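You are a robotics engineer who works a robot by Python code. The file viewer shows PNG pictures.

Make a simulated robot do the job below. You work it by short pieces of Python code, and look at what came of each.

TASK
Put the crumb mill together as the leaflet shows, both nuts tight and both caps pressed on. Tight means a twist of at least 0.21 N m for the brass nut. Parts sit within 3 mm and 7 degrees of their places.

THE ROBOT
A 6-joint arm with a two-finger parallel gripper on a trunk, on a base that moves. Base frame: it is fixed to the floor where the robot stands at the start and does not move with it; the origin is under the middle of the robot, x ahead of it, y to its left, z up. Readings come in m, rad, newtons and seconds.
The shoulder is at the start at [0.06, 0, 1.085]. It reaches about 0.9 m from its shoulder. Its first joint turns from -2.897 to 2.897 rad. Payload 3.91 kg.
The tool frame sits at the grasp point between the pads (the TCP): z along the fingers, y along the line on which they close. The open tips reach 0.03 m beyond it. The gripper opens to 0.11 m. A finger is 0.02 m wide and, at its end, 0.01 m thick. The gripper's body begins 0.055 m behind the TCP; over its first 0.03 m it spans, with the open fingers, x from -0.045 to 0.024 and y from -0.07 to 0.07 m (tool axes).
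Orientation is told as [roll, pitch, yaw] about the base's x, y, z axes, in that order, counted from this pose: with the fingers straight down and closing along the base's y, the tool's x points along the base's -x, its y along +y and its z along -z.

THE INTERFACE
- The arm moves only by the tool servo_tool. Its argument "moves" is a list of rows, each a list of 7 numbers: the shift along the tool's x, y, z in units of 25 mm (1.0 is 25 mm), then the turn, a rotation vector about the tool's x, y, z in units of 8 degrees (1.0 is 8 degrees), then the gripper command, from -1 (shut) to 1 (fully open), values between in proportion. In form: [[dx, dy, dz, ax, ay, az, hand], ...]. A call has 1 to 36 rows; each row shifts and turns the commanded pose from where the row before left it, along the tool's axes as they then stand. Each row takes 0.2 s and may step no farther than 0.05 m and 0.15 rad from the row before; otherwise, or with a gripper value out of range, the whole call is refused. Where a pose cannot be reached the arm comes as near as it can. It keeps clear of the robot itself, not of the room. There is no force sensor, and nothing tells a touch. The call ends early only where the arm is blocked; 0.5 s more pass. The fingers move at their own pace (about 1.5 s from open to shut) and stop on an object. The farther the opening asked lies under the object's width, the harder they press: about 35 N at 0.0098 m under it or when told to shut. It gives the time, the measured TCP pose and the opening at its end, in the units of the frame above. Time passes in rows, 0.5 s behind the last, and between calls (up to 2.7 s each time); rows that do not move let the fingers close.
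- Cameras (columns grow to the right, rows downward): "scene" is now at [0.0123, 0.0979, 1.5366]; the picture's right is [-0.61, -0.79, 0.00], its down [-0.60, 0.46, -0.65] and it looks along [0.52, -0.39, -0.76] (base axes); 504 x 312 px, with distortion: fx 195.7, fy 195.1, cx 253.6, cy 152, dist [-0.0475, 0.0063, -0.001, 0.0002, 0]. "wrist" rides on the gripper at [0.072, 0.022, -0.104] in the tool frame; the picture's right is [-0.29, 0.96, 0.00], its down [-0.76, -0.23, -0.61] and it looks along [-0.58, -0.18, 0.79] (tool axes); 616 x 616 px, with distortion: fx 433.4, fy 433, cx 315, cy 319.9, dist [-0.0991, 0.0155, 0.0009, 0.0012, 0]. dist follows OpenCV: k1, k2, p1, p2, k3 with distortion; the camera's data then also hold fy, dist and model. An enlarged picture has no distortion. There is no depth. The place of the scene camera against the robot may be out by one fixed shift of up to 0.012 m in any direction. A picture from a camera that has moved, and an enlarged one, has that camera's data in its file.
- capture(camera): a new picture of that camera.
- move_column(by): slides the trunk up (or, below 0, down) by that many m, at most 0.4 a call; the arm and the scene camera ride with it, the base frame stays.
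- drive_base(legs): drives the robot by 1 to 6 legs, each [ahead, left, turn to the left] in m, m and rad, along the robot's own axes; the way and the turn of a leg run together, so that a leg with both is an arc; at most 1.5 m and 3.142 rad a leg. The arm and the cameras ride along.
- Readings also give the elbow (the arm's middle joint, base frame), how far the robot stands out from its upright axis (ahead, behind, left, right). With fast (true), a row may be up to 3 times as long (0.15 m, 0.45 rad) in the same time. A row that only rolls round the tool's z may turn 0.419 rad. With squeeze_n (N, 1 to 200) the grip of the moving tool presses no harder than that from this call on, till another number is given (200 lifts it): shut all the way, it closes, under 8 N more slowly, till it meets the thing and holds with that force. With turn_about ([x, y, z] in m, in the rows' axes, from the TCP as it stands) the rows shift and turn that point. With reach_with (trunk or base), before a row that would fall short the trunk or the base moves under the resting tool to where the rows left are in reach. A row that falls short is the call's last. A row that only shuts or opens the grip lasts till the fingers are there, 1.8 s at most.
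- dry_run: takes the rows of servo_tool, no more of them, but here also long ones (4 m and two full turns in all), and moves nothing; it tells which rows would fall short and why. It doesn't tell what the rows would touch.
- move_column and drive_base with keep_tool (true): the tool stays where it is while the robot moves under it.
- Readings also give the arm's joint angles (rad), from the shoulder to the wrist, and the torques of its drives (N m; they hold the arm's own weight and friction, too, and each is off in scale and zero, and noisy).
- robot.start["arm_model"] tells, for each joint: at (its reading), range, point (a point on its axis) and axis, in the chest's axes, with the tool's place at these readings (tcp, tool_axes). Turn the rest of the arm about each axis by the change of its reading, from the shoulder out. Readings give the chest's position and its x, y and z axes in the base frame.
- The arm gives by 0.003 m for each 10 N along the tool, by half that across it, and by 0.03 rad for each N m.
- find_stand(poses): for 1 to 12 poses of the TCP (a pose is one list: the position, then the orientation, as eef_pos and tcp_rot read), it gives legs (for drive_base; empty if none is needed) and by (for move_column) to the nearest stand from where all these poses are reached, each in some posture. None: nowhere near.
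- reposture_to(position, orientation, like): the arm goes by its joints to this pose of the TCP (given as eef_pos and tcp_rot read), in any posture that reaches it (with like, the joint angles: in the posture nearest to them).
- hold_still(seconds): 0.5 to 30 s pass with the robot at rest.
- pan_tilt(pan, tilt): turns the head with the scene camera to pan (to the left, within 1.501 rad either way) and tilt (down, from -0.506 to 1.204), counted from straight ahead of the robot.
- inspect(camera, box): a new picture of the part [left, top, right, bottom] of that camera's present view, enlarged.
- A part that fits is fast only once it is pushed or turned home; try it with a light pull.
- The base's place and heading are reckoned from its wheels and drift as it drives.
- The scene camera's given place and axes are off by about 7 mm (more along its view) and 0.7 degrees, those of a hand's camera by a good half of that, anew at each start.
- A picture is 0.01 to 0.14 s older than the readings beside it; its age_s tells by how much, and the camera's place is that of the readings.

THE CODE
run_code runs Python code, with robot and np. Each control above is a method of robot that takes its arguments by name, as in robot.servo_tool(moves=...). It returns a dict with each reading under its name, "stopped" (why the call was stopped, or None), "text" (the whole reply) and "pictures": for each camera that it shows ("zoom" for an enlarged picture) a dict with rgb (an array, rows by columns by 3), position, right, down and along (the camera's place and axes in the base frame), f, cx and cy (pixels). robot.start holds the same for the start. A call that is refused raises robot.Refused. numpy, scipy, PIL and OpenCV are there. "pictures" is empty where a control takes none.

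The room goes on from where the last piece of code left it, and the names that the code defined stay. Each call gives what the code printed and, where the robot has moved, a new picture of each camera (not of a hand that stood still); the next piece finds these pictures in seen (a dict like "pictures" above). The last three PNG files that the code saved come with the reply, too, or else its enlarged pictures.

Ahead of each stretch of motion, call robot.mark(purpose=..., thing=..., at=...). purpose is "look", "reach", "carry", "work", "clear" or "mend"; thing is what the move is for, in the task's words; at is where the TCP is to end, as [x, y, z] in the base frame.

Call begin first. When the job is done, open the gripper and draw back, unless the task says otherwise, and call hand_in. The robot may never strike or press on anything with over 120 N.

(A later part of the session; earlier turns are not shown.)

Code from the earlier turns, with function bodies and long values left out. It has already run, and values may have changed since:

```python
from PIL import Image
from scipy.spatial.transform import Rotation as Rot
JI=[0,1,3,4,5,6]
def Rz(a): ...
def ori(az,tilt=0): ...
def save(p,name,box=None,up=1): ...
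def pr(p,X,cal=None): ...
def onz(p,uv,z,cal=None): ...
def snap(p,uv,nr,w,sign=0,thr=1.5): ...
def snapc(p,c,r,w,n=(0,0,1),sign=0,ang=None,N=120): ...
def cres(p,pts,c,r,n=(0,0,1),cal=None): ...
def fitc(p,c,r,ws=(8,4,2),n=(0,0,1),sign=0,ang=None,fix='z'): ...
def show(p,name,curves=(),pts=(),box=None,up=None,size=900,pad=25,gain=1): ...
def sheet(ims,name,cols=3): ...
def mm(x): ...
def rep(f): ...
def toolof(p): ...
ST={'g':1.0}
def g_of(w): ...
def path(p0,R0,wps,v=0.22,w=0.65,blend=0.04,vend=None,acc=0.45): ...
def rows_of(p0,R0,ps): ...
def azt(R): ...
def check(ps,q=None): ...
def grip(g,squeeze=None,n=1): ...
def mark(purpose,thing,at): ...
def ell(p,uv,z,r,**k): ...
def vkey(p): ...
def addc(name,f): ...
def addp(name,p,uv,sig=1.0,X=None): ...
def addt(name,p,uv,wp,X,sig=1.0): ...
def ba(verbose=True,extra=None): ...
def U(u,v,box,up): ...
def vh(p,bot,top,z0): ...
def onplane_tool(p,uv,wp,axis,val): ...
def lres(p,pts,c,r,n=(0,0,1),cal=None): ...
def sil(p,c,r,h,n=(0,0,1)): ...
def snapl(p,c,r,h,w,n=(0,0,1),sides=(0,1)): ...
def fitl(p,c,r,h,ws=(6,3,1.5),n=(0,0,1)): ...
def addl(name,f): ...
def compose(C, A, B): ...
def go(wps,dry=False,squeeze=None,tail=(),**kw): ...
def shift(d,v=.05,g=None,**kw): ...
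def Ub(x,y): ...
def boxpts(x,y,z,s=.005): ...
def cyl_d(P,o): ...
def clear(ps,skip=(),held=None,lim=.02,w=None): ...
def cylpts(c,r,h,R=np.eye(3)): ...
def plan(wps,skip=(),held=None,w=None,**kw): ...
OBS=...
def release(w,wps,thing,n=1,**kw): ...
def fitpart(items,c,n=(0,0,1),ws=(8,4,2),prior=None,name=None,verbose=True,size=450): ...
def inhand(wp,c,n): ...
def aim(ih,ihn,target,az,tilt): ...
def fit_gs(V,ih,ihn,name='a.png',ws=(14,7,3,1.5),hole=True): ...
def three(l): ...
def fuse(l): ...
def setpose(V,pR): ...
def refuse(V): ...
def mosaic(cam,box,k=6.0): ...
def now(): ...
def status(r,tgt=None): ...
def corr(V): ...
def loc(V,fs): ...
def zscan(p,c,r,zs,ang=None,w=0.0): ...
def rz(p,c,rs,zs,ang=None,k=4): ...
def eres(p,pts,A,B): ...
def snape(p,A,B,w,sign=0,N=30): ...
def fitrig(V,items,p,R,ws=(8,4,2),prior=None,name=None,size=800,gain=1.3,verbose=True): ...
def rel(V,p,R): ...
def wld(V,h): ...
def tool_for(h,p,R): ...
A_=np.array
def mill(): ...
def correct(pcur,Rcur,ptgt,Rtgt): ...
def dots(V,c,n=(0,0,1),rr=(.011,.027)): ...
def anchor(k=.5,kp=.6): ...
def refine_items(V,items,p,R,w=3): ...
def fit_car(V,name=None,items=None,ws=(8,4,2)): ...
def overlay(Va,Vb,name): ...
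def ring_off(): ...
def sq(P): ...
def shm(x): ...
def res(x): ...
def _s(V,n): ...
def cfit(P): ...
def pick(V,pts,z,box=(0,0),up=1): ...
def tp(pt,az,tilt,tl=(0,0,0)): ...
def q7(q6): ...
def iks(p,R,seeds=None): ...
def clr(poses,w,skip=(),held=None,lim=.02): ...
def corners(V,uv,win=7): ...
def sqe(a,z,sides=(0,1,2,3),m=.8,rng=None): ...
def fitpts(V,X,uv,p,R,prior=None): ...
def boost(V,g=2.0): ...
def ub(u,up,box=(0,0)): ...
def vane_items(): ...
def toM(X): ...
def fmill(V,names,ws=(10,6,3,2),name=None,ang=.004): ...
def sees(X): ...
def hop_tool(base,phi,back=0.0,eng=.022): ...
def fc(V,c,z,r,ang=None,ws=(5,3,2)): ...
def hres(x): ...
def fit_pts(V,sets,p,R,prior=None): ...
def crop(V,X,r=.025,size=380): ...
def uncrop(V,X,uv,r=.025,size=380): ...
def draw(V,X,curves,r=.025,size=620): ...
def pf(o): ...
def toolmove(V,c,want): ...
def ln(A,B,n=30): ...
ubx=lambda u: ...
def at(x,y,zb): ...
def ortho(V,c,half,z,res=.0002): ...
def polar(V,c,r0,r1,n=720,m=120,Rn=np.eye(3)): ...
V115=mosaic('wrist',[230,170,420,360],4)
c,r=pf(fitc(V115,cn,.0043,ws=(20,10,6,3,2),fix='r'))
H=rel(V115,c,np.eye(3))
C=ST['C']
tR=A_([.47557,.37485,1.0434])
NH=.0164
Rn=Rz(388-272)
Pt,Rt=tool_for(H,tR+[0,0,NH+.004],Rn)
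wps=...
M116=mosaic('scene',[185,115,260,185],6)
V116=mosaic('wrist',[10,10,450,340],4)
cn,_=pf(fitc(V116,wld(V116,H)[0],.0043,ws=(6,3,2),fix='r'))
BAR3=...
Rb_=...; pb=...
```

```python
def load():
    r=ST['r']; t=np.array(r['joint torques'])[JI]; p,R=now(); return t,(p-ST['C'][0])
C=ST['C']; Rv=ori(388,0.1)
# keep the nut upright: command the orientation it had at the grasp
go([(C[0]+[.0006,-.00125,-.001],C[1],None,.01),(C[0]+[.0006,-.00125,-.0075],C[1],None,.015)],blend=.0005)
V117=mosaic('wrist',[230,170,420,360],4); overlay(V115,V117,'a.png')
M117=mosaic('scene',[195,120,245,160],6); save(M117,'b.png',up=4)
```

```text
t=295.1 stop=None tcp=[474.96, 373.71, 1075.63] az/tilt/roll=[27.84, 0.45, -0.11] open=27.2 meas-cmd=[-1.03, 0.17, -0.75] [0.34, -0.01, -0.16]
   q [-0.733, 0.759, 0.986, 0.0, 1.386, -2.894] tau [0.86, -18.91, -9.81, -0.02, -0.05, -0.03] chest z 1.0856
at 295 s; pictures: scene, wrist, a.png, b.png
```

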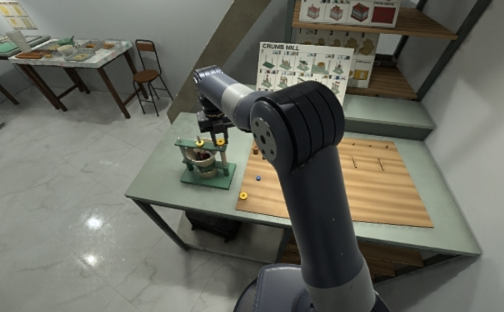

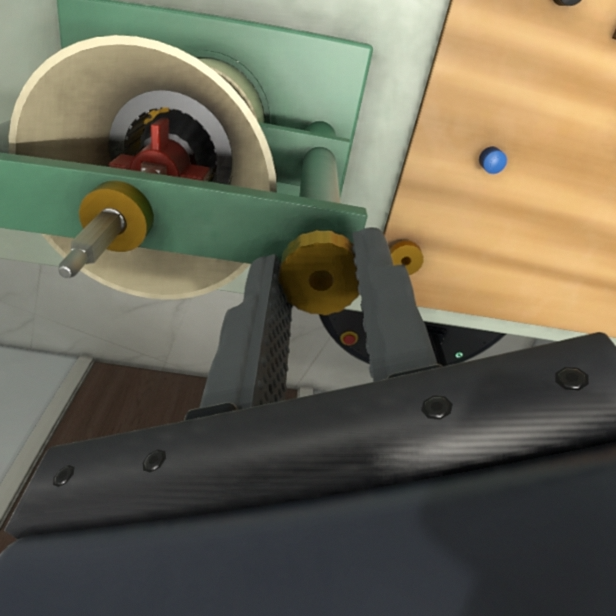

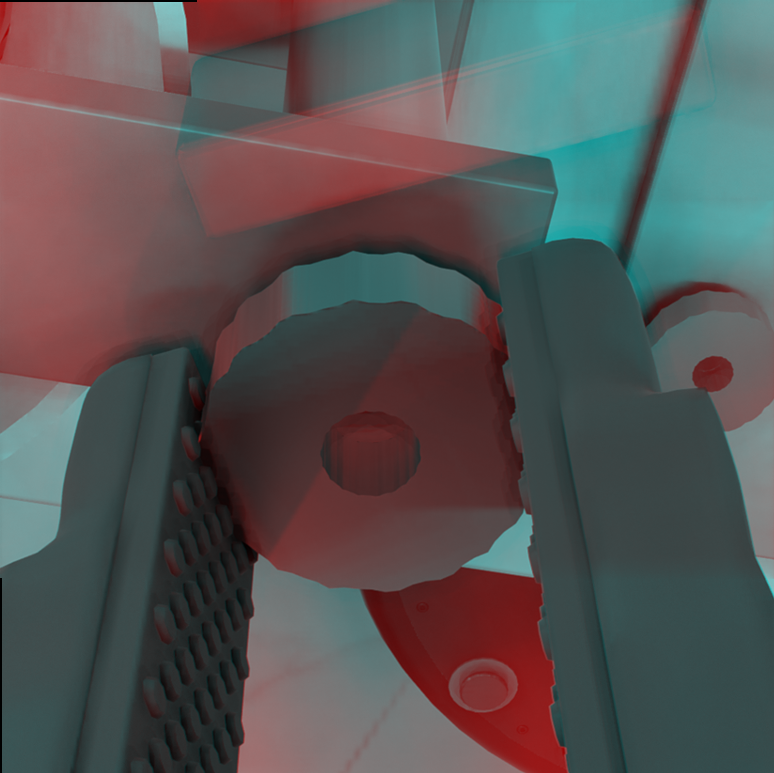

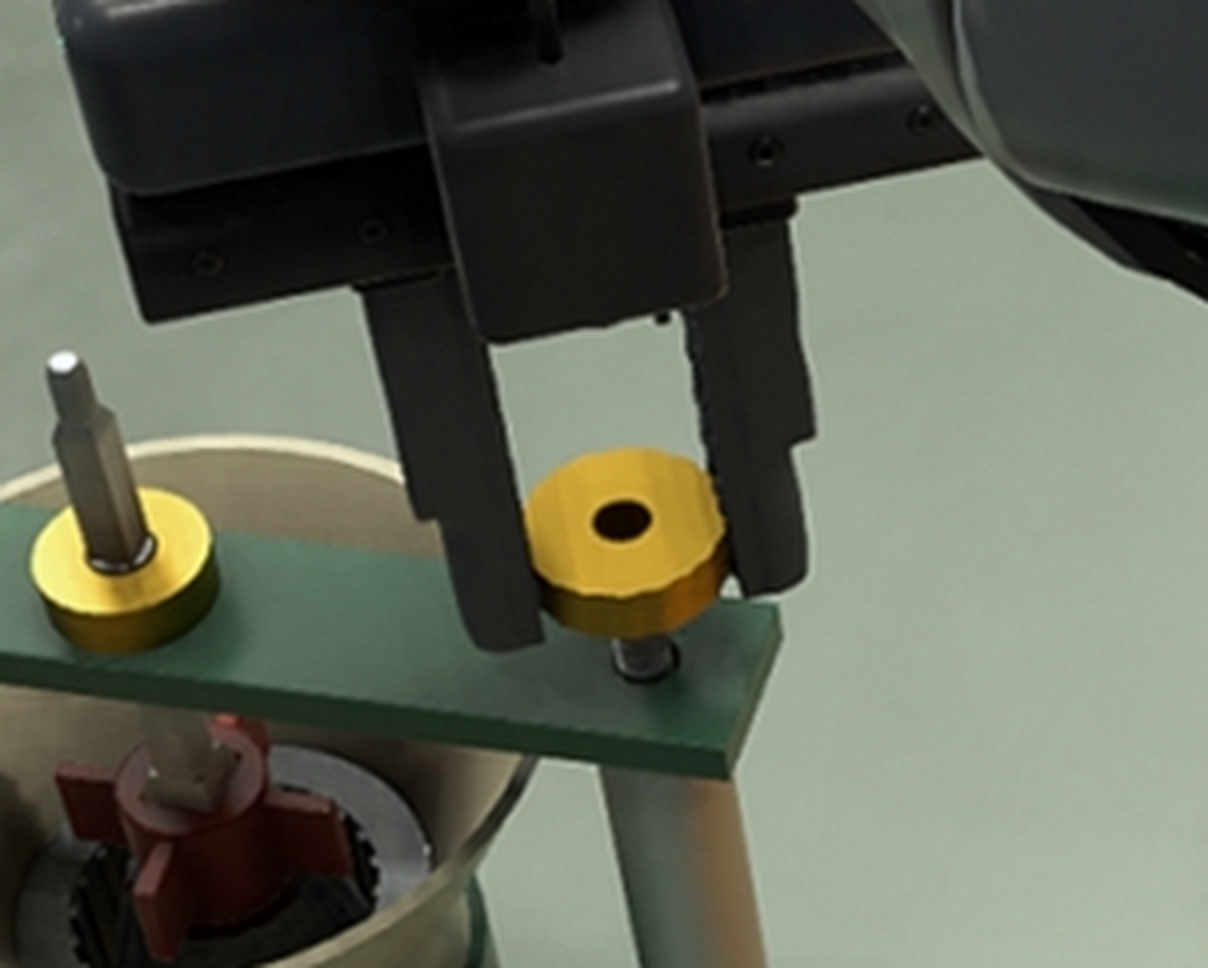

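```python
for k in range(3):
    shift([0,0,-.004],.02)
    t,e=load()
    if t[1]>-17.3 or e[2]>.0006: break
V118=mosaic('wrist',[230,170,420,360],4); overlay(V115,V118,'a.png')
print(mm(wld(V118,H)[0]))
M118=mosaic('scene',[195,120,245,160],6); save(M118,'b.png',up=4)
```

```text
t=295.8 stop=None tcp=[474.71, 373.26, 1071.52] az/tilt/roll=[27.79, 0.42, -0.07] open=27.2 meas-cmd=[-1.28, -0.28, -0.86] [0.29, -0.01, -0.2]
   q [-0.733, 0.763, 0.993, 0.0, 1.377, -2.894] tau [1.06, -19.23, -9.48, -0.02, -0.08, -0.03] chest z 1.0856
t=296.7 stop=None tcp=[474.61, 373.55, 1069.1] az/tilt/roll=[27.86, 0.37, -0.16] open=27.2 meas-cmd=[-1.38, 0.01, 0.72] [0.34, 0.08, -0.14]
   q [-0.733, 0.766, 0.995, 0.002, 1.372, -2.896] tau [1.69, -19.24, -9.8, -0.12, -0.11, -0.01] chest z 1.0843
[474.76, 373.73, 1049.02]
at 297 s; pictures: scene, wrist, a.png, b.png
```

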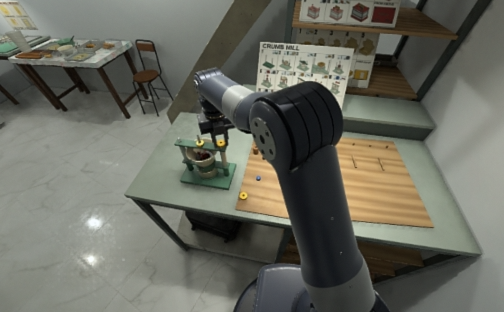

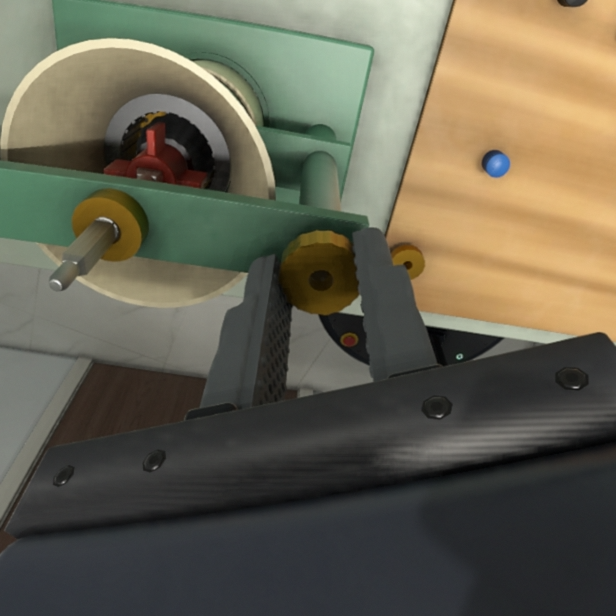

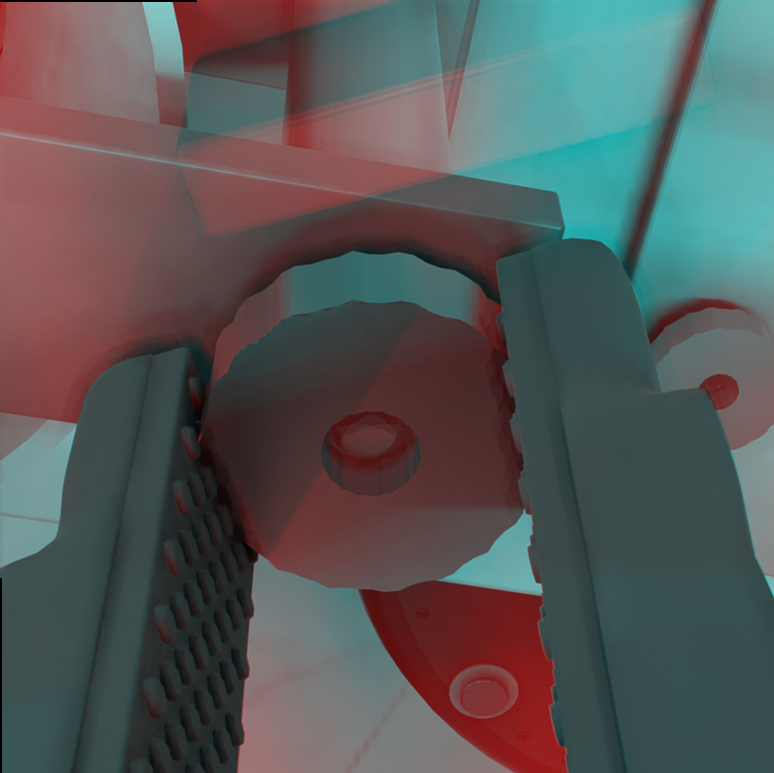

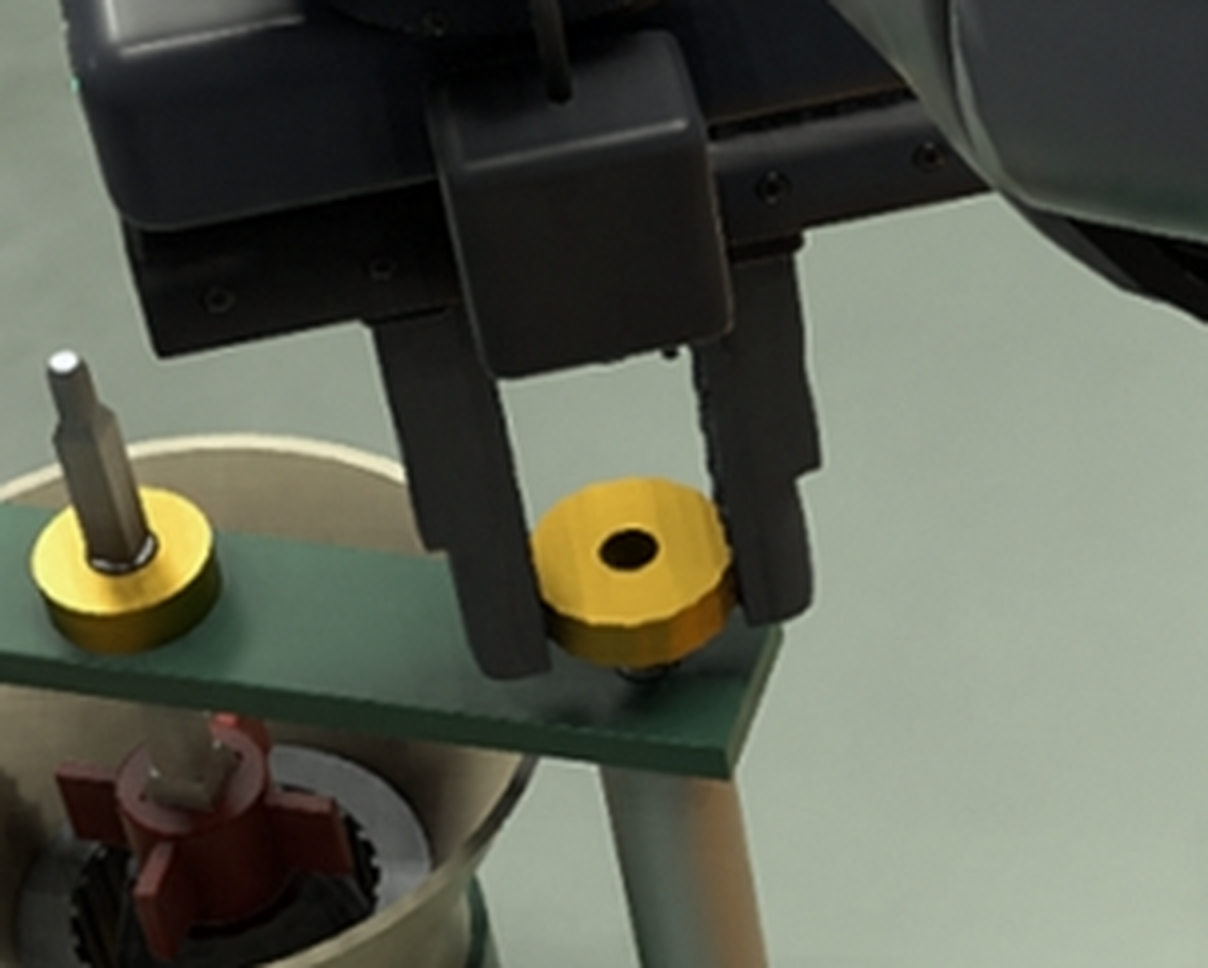

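```python
def millview(V,guess=(.4740,.4540,1.0353)):
    cb,_=pf(fitc(V,A_(guess),.01293,ws=(16,10,6,3),fix='r')); return cb
V118f=mosaic('wrist',[10,100,450,340],4)
cb=millview(V118f); print('nut-bush',mm(wld(V118f,H)[0]-cb))
print('before',mm(wld(V116,H)[0]-A_([.47359,.45373,1.03528])))
for M_,z in ((M116,1.0627),(M117,1.0555),(M118,1.049)):
    o=fitc(M_,A_([.4755,.375,z]),.004,ws=(6,3,2),fix='z'); u=pr(M_,o['c'])[0]
    b=fitc(M_,A_([.4743,.4541,1.0355]),.01293,ws=(6,3,2),fix='z')['c']
    # where the ray meets the rod's axis
    zs=np.arange(1.04,1.07,.0001); P=A_([onz(M_,u,z_) for z_ in zs])-(b-[.47431,.45415,1.0355]); k=np.argmin(np.linalg.norm(P[:,:2]-tR[:2],axis=1)); print(mm(P[k]),mm(b))
save(V118,'a.png',(280,370,470,530),6)
```

```text
[472.8, 453.48, 1035.12] r 12.93 frac 0.86 rms 0.28
nut-bush [1.97, -79.75, 13.91]
before [0.84, -78.18, 27.45]
[475.01, 376.04, 1062.6] [474.31, 454.15, 1035.5]
[475.85, 374.32, 1055.1] [474.39, 454.03, 1035.5]
[475.82, 374.27, 1049.1] [474.51, 454.05, 1035.5]
at 297 s; pictures: a.png
```

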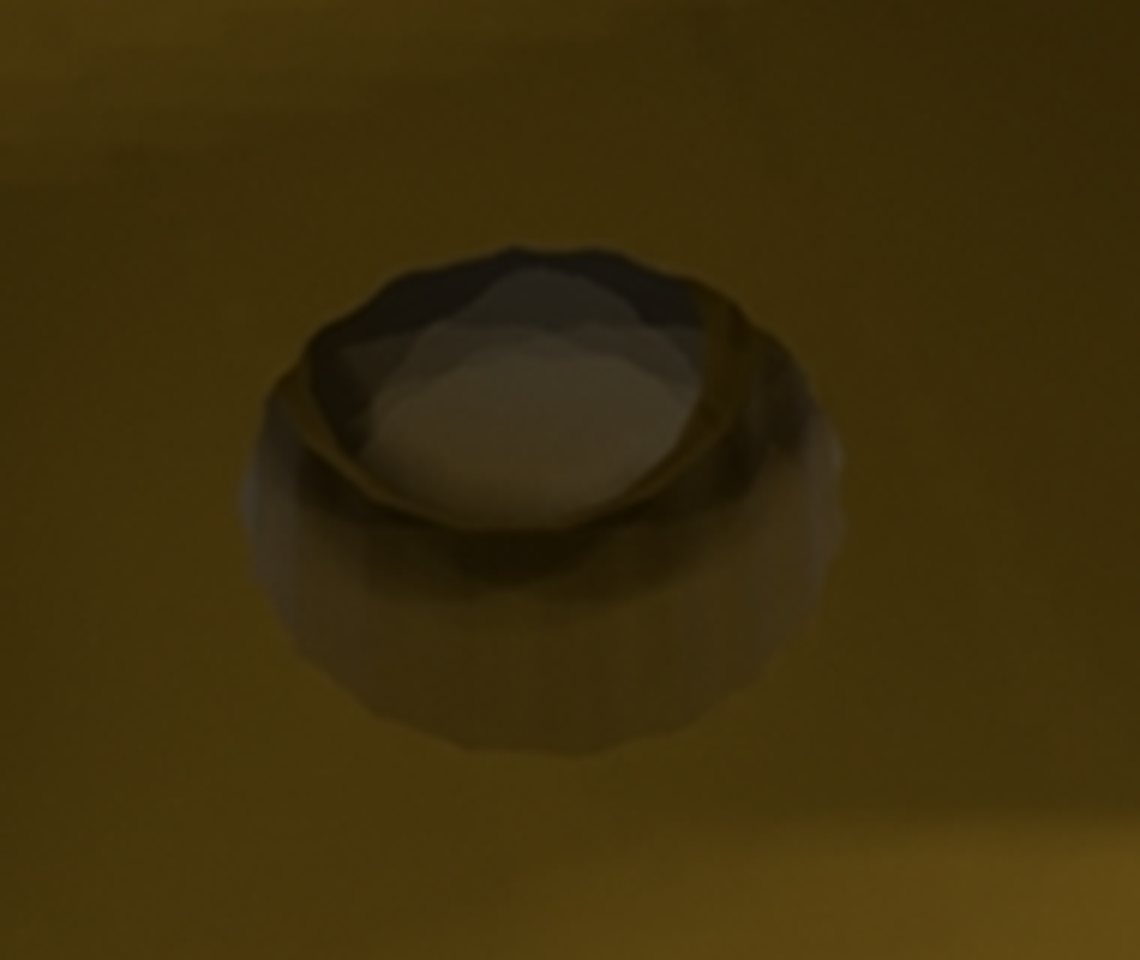

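```python
shift([0,0,-.002],.01)
V119=mosaic('wrist',[10,100,450,340],4); cb=millview(V119); print('nut-bush',mm(wld(V119,H)[0]-cb))
overlay(V118f,V119,'a.png')
```

```text
t=297.3 stop=None tcp=[474.31, 374.3, 1066.69] az/tilt/roll=[27.83, 0.31, 0.09] open=27.2 meas-cmd=[-1.68, 0.75, 0.31] [0.09, 0.02, -0.17]
   q [-0.735, 0.77, 0.995, -0.002, 1.37, -2.892] tau [1.79, -19.98, -9.55, -0.39, -0.27, 0.0] chest z 1.0843
[473.05, 453.72, 1035.01] r 12.93 frac 0.86 rms 0.29
nut-bush [1.43, -79.33, 11.6]
at 297 s; pictures: scene, wrist, a.png
```

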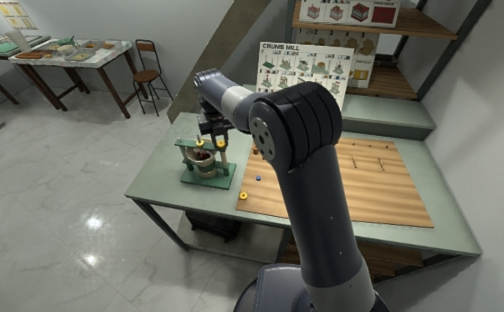

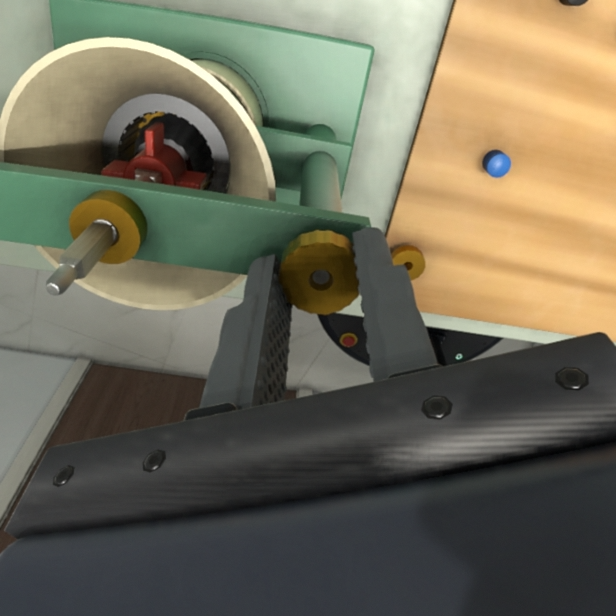

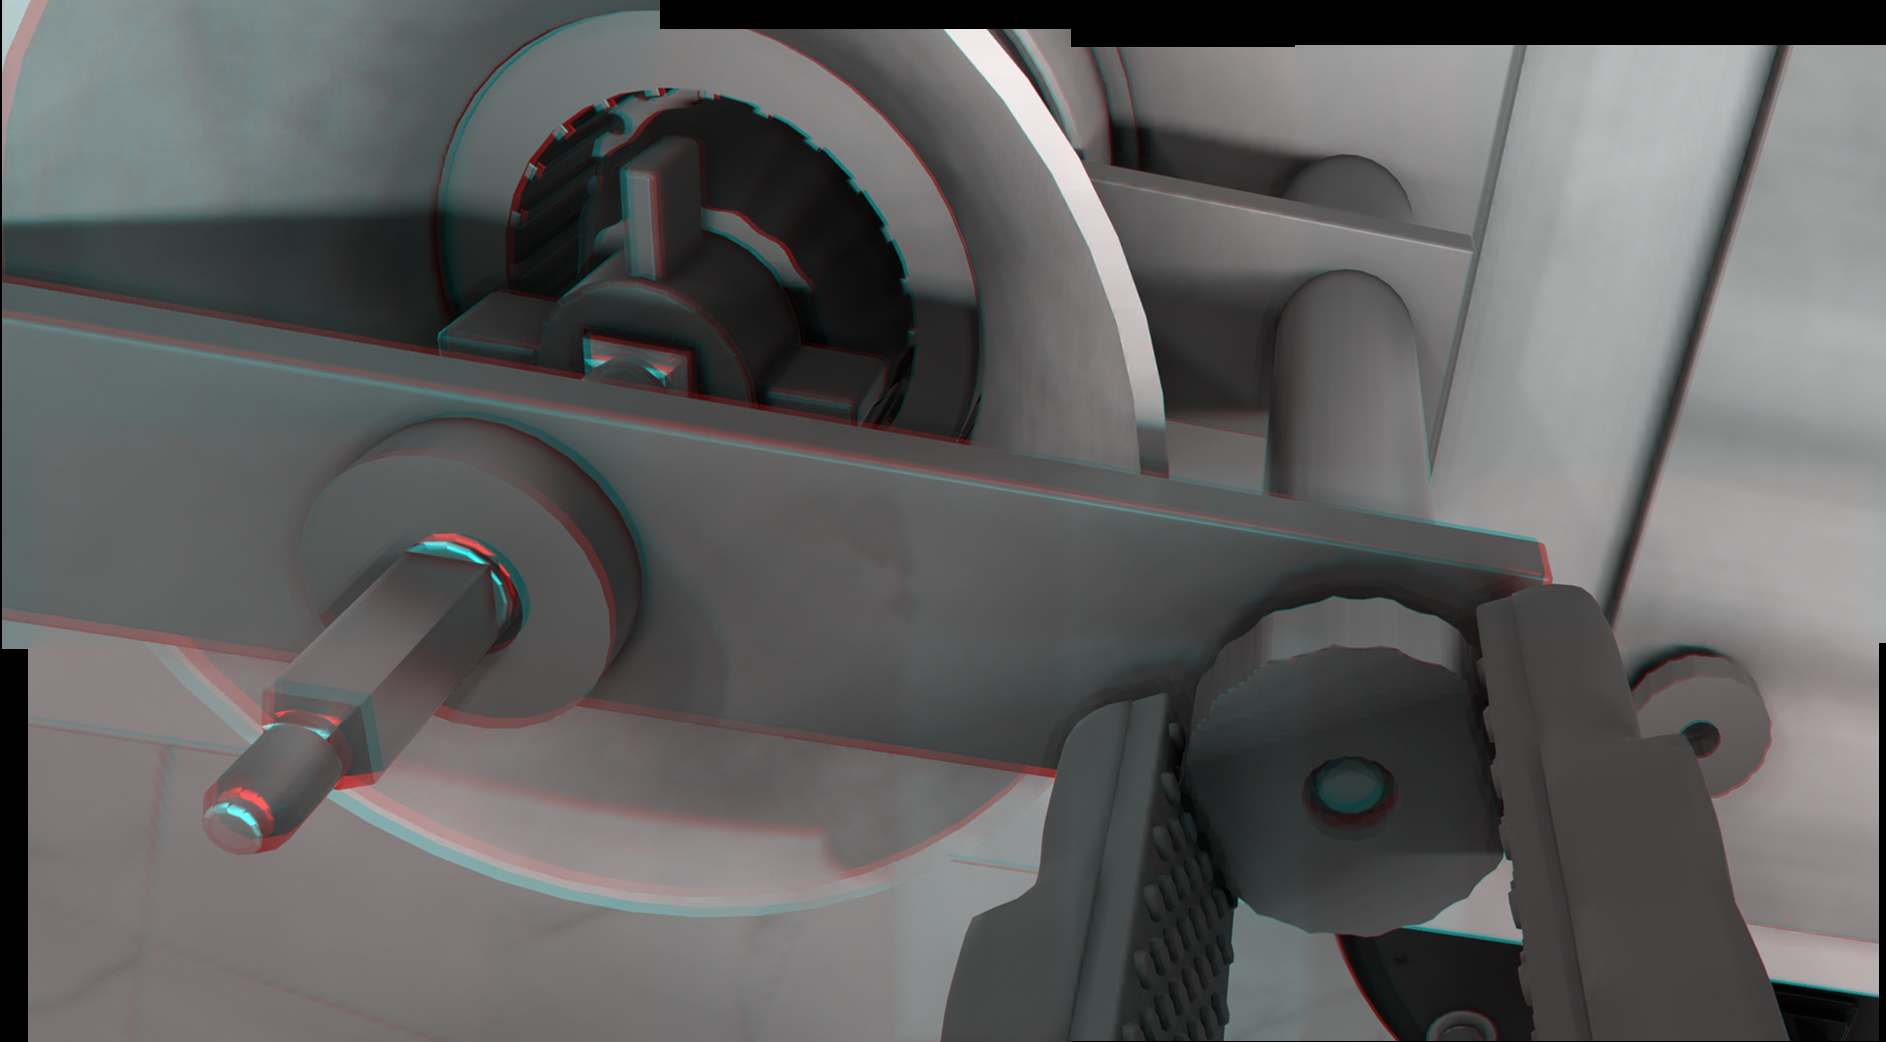

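```python
def turn(deg,dz=0.,step=8.,dxy=(0,0),level=False,ramp=True):
    "roll clockwise (seen from above) by deg, sinking dz"
    C=ST['C']; n=int(np.ceil(abs(deg)/step-1e-6)); w=np.ones(n)
    if ramp and n>=3 and step>8.5: w=np.r_[.5,np.ones(n-1),.5]; n+=1
    s=np.cumsum(w)/w.sum(); R0=C[1]
    if level:
        z=R0[:,2]; ax=np.cross(z,[0,0,-1.]); R0=Rot.from_rotvec(ax).as_matrix()@R0
    ps=[(C[0]+A_([dxy[0]*min(1,3*f),dxy[1]*min(1,3*f),-dz*f]),R0@Rz(deg*f),ST['g']) for f in s]
    rows=rows_of(C[0],C[1],ps)
    for r_ in rows:
        for j in (3,4):
            if abs(r_[j])<1e-6: r_[j]=0.
    r=robot.servo_tool(moves=rows); ST['C']=ps[-1][:2]
    if r['stopped']: print(r['text']); ST['C']=now()
    status(r); return r
mark('work','brass nut',ST['C'][0]-[0,0,.004])
r=turn(88,dz=.001,step=8,dxy=(-.0004,.0004),level=True)
V120=mosaic('wrist',[230,170,420,360],4); overlay(V115,V120,'a.png')
M120=mosaic('scene',[170,115,250,195],6); save(M120,'b.png',up=2.5)
```

```text
t=299.8 stop=None tcp=[474.22, 374.57, 1066.41] az/tilt/roll=[299.81, 0.14, -0.09] open=27.2 meas-cmd=[-1.37, 0.62, 1.03] [-0.08, -0.15, -0.18]
   q [-0.737, 0.775, 0.99, -0.002, 1.375, -1.354] tau [0.72, -17.37, -8.49, -0.06, 0.28, 0.0] chest z 1.0843
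at 300 s; pictures: scene, wrist, a.png, b.png
```

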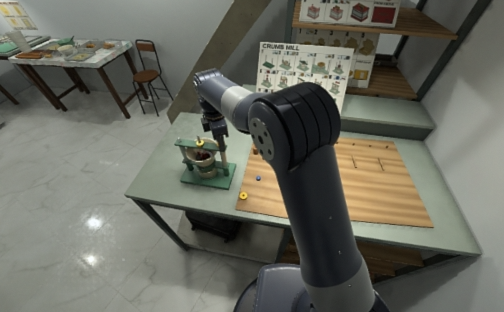

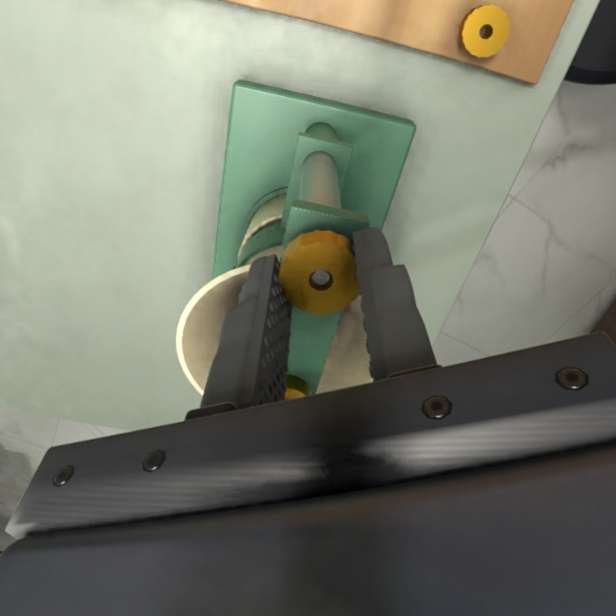

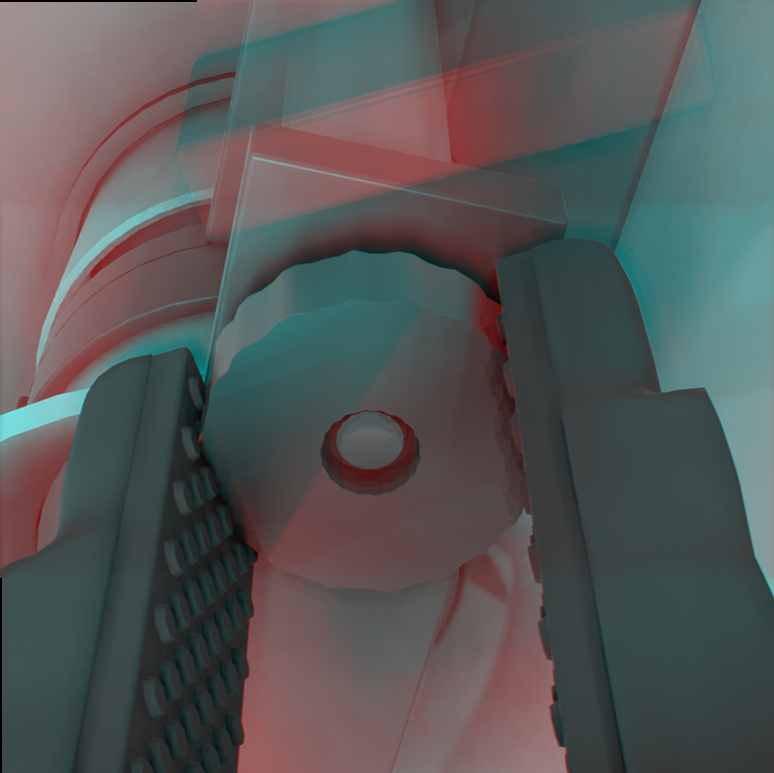

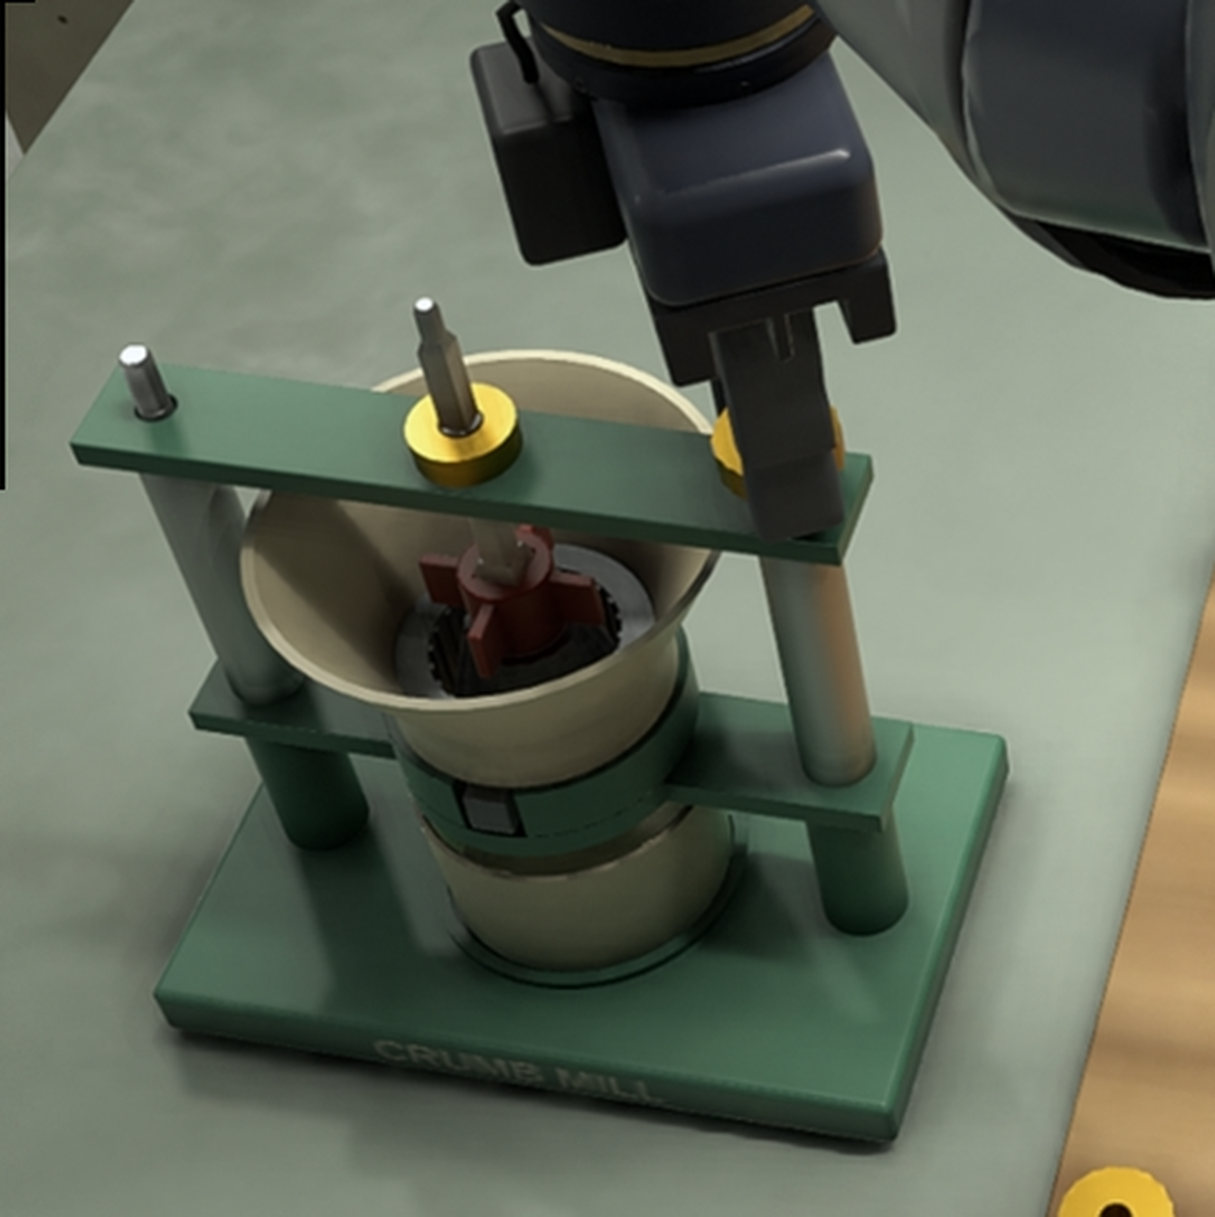

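```python
def tipdepth(V,h=None,d0=.0035,verbose=True):
    p,R=wld(V,h or H); a=R[:,2]
    o=fitc(V,p,.0043,ws=(4,2),fix='z'); pb_=o['c']
    o2=fitc(V,p-a*d0,.003,ws=(8,5,3,2),fix='z'); u=pr(V,o2['c'])[0]
    ds=np.arange(-.003,.008,.00001); U=pr(V,pb_-np.outer(ds,a)); k=np.argmin(np.linalg.norm(U-u,axis=1))
    if verbose: print('tip %.2f mm under the top; off %.2f px; r %.2f frac %.2f; bore r %.2f frac %.2f shift %s'%(ds[k]*1000,np.linalg.norm(U[k]-u),o2['r']*1000,o2['frac'],o['r']*1000,o['frac'],mm(pb_-p)))
    return ds[k]
tipdepth(V119); tipdepth(V120)
Image.fromarray(np.clip(np.hstack([crop(V,wld(V,H)[0],.007,600) for V in (V118,V119,V120)])*2.2,0,255).astype('u1')).save('a.png')
```

```text
tip 2.36 mm under the top; off 0.12 px; r 3.00 frac 0.93; bore r 4.31 frac 0.88 shift [0.1, 0.05, 0.0]
tip 2.05 mm under the top; off 0.22 px; r 3.00 frac 0.98; bore r 4.28 frac 0.85 shift [0.07, -0.08, 0.0]
at 300 s; pictures: a.png
```

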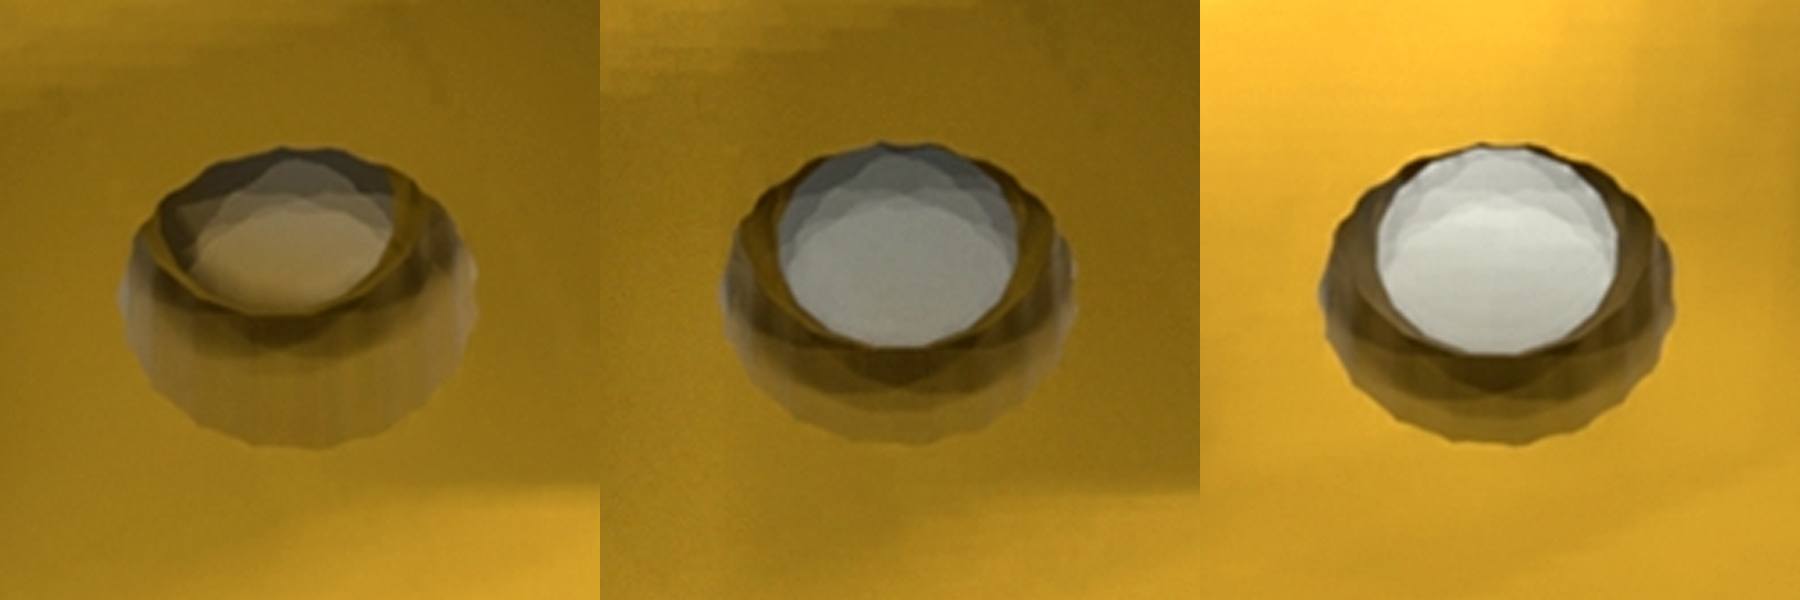

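```python
try:
    r=turn(243,dz=.0006,step=20)
except robot.Refused as e:
    print('refused',e)
V121=mosaic('wrist',[230,170,420,360],4); overlay(V115,V121,'a.png'); tipdepth(V121,d0=.0012)
M121=mosaic('scene',[170,115,250,195],6); overlay(M120,M121,'b.png')
print(ST['r']["joints allow a turn about the tool's z of"])
```

```text
t=302.9 stop=None tcp=[474.47, 373.7, 1065.57] az/tilt/roll=[56.92, -0.17, 0.08] open=27.2 meas-cmd=[-1.12, -0.25, 0.8] [-0.18, 0.02, -0.07]
   q [-0.735, 0.777, 0.988, -0.002, 1.379, 2.883] tau [-0.98, -18.69, -10.52, 0.65, -0.38, 0.0] chest z 1.0843
tip 1.20 mm under the top; off 0.07 px; r 2.98 frac 1.00; bore r 4.28 frac 1.00 shift [0.04, 0.07, 0.0]
[0.0, -5.76]
at 303 s; pictures: scene, wrist, a.png, b.png
```

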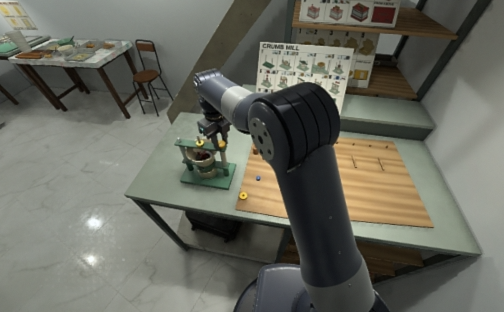

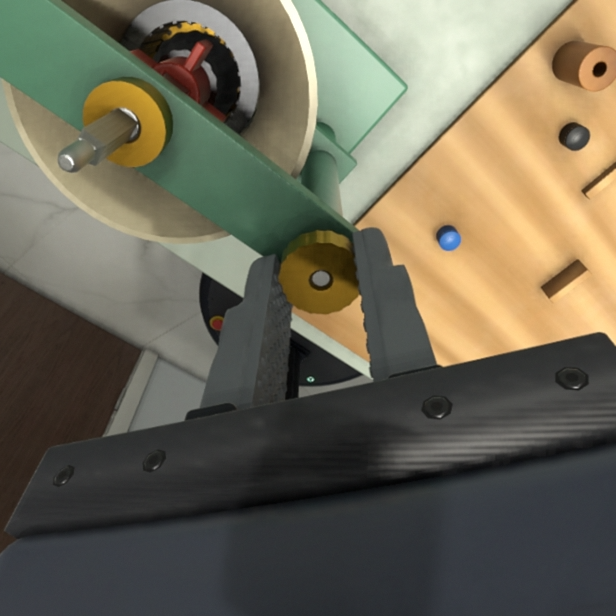

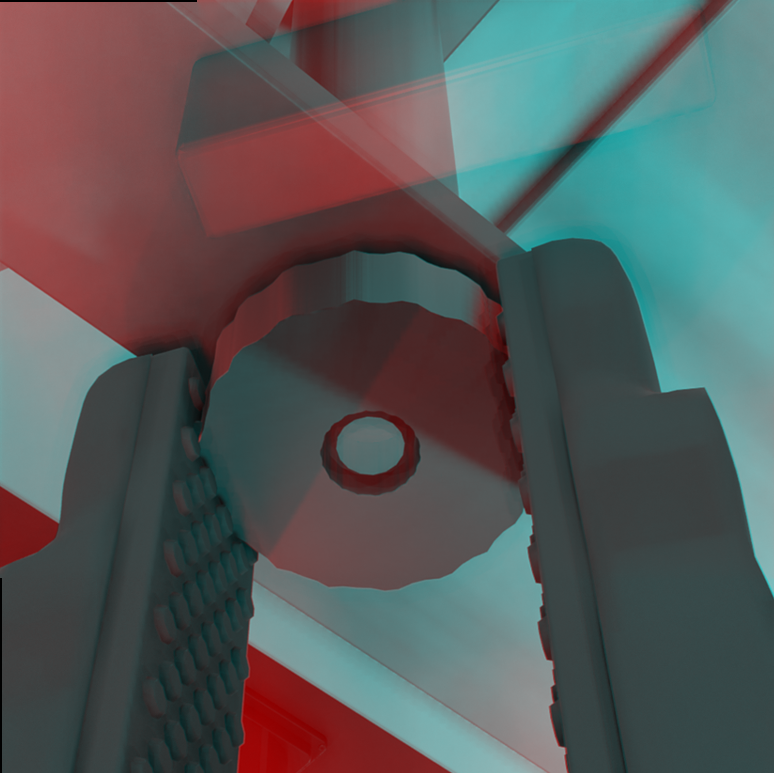

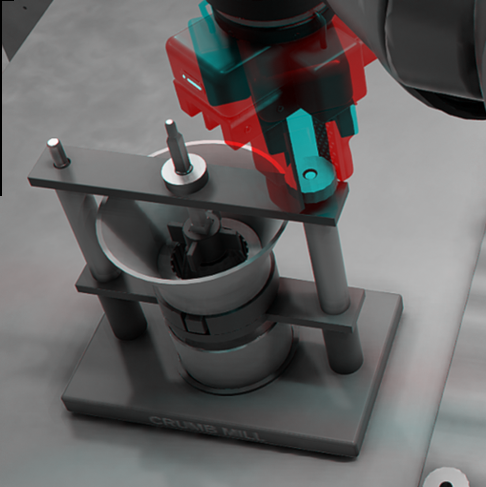

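```python
def rollps(p,R,deg,dz,g,step,dxy=(0,0)):
    n=int(np.ceil(abs(deg)/step-1e-6)); w=np.ones(n)
    if n>=3 and step>8.5: w=np.r_[.5,np.ones(n-1),.5]
    s=np.cumsum(w)/w.sum()
    return [(p+A_([dxy[0]*f,dxy[1]*f,-dz*f]),R@Rz(deg*f),g) for f in s]
def send(ps):
    C=ST['C']; rows=rows_of(C[0],C[1],ps)
    for r_ in rows:
        for j in range(6):
            if abs(r_[j])<1e-6: r_[j]=0.
    r=robot.servo_tool(moves=rows); ST['C']=ps[-1][:2]; ST['g']=ps[-1][2]
    if r['stopped']: print(r['text']); ST['C']=now()
    status(r); return r
def stroke(back,fwd,wgrip,dxy=(0,0),up=0.,step=22.):
    p,R=ST['C']; go_=g_of(.038); gc=g_of(wgrip)
    ps=[(p,R,go_)]+rollps(p,R,-back,-up,go_,23.7,dxy); p,R=ps[-1][:2]
    ps+=[(p,R,gc)]
    if fwd: ps+=rollps(p,R,fwd,fwd/360*.00125,gc,step)
    print(len(ps),'rows'); return send(ps)
r=stroke(330,330,.0255,dxy=(.00025,-.00025),up=.0003)
V122=mosaic('wrist',[230,170,420,360],4); overlay(V121,V122,'a.png')
c,_=pf(fitc(V122,wld(V122,H)[0],.00429,ws=(10,6,3,2),fix='r')); H2=rel(V122,c,wld(V122,H)[1]); print(mm(H2[0])); tipdepth(V122,H2,d0=.0002)
M122=mosaic('scene',[170,115,250,195],6); overlay(M121,M122,'b.png')
```

```text
33 rows
t=310.7 stop=None tcp=[475.12, 374.33, 1063.32] az/tilt/roll=[56.85, -0.01, 0.11] open=27.4 meas-cmd=[-0.72, 0.63, -0.62] [-0.07, -0.09, -0.15]
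   q [-0.735, 0.777, 0.993, -0.002, 1.37, 2.885] tau [-0.18, -19.44, -7.38, 0.19, 0.74, 0.02] chest z 1.0843
[474.67, 373.72, 1043.45] r 4.29 frac 1.00 rms 0.42
[-0.75, -0.08, 19.86]
tip 0.09 mm under the top; off 0.13 px; r 2.99 frac 0.92; bore r 4.29 frac 1.00 shift [0.0, 0.0, 0.0]
at 311 s; pictures: scene, wrist, a.png, b.png
```

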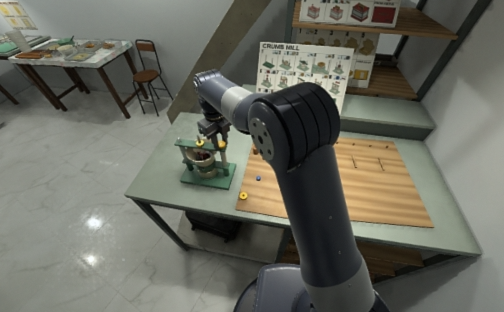

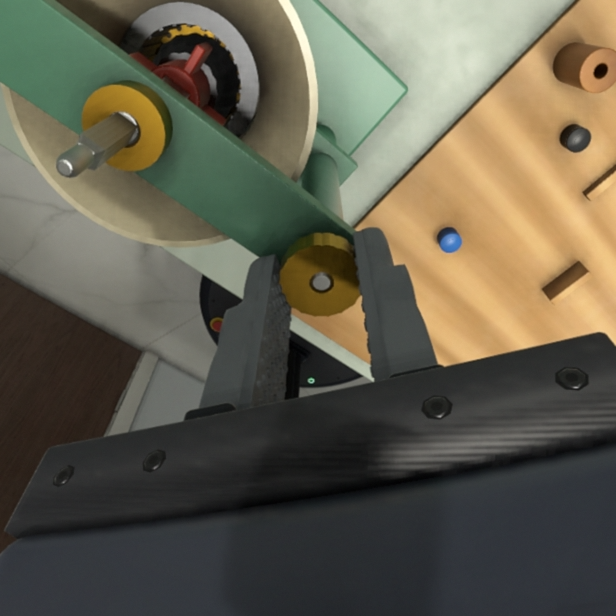

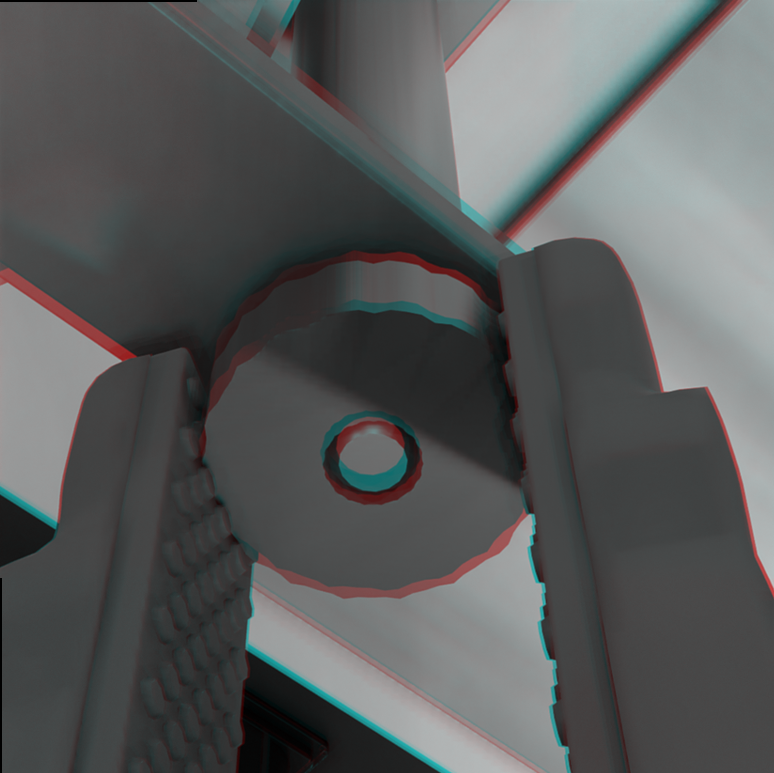

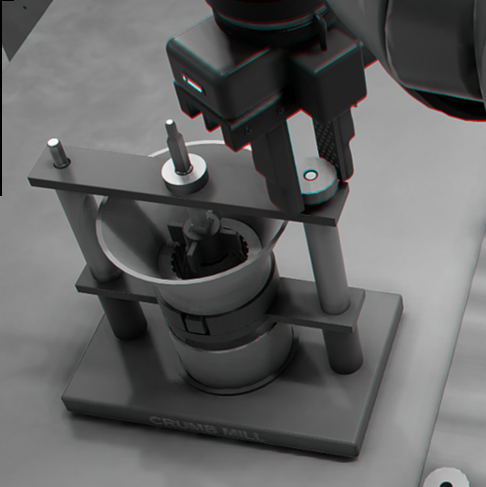

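```python
r=stroke(315,315,.0255,dxy=(-.00025,-.0001),up=0.)
V123=mosaic('wrist',[230,170,420,360],4); overlay(V122,V123,'a.png')
c,_=pf(fitc(V123,wld(V123,H2)[0],.00429,ws=(10,6,3,2),fix='r')); H3=rel(V123,c,wld(V123,H)[1]); print(mm(H3[0])); tipdepth(V123,H3,d0=-.0009)
M123=mosaic('scene',[170,115,250,195],6); overlay(M121,M123,'b.png')
```

```text
33 rows
t=318.5 stop=None tcp=[474.12, 374.18, 1062.59] az/tilt/roll=[56.89, 0.12, 0.25] open=27.4 meas-cmd=[-1.47, 0.58, -0.25] [-0.04, -0.27, -0.1]
   q [-0.737, 0.775, 1.0, -0.003, 1.361, 2.885] tau [-0.56, -19.34, -9.82, 0.66, -0.25, -0.01] chest z 1.0843
[473.48, 373.64, 1041.66] r 4.29 frac 0.85 rms 0.45
[-0.84, -0.33, 20.93]
tip -0.91 mm under the top; off 0.27 px; r 3.01 frac 0.98; bore r 4.29 frac 0.85 shift [0.0, 0.0, 0.0]
at 318 s; pictures: scene, wrist, a.png, b.png
```

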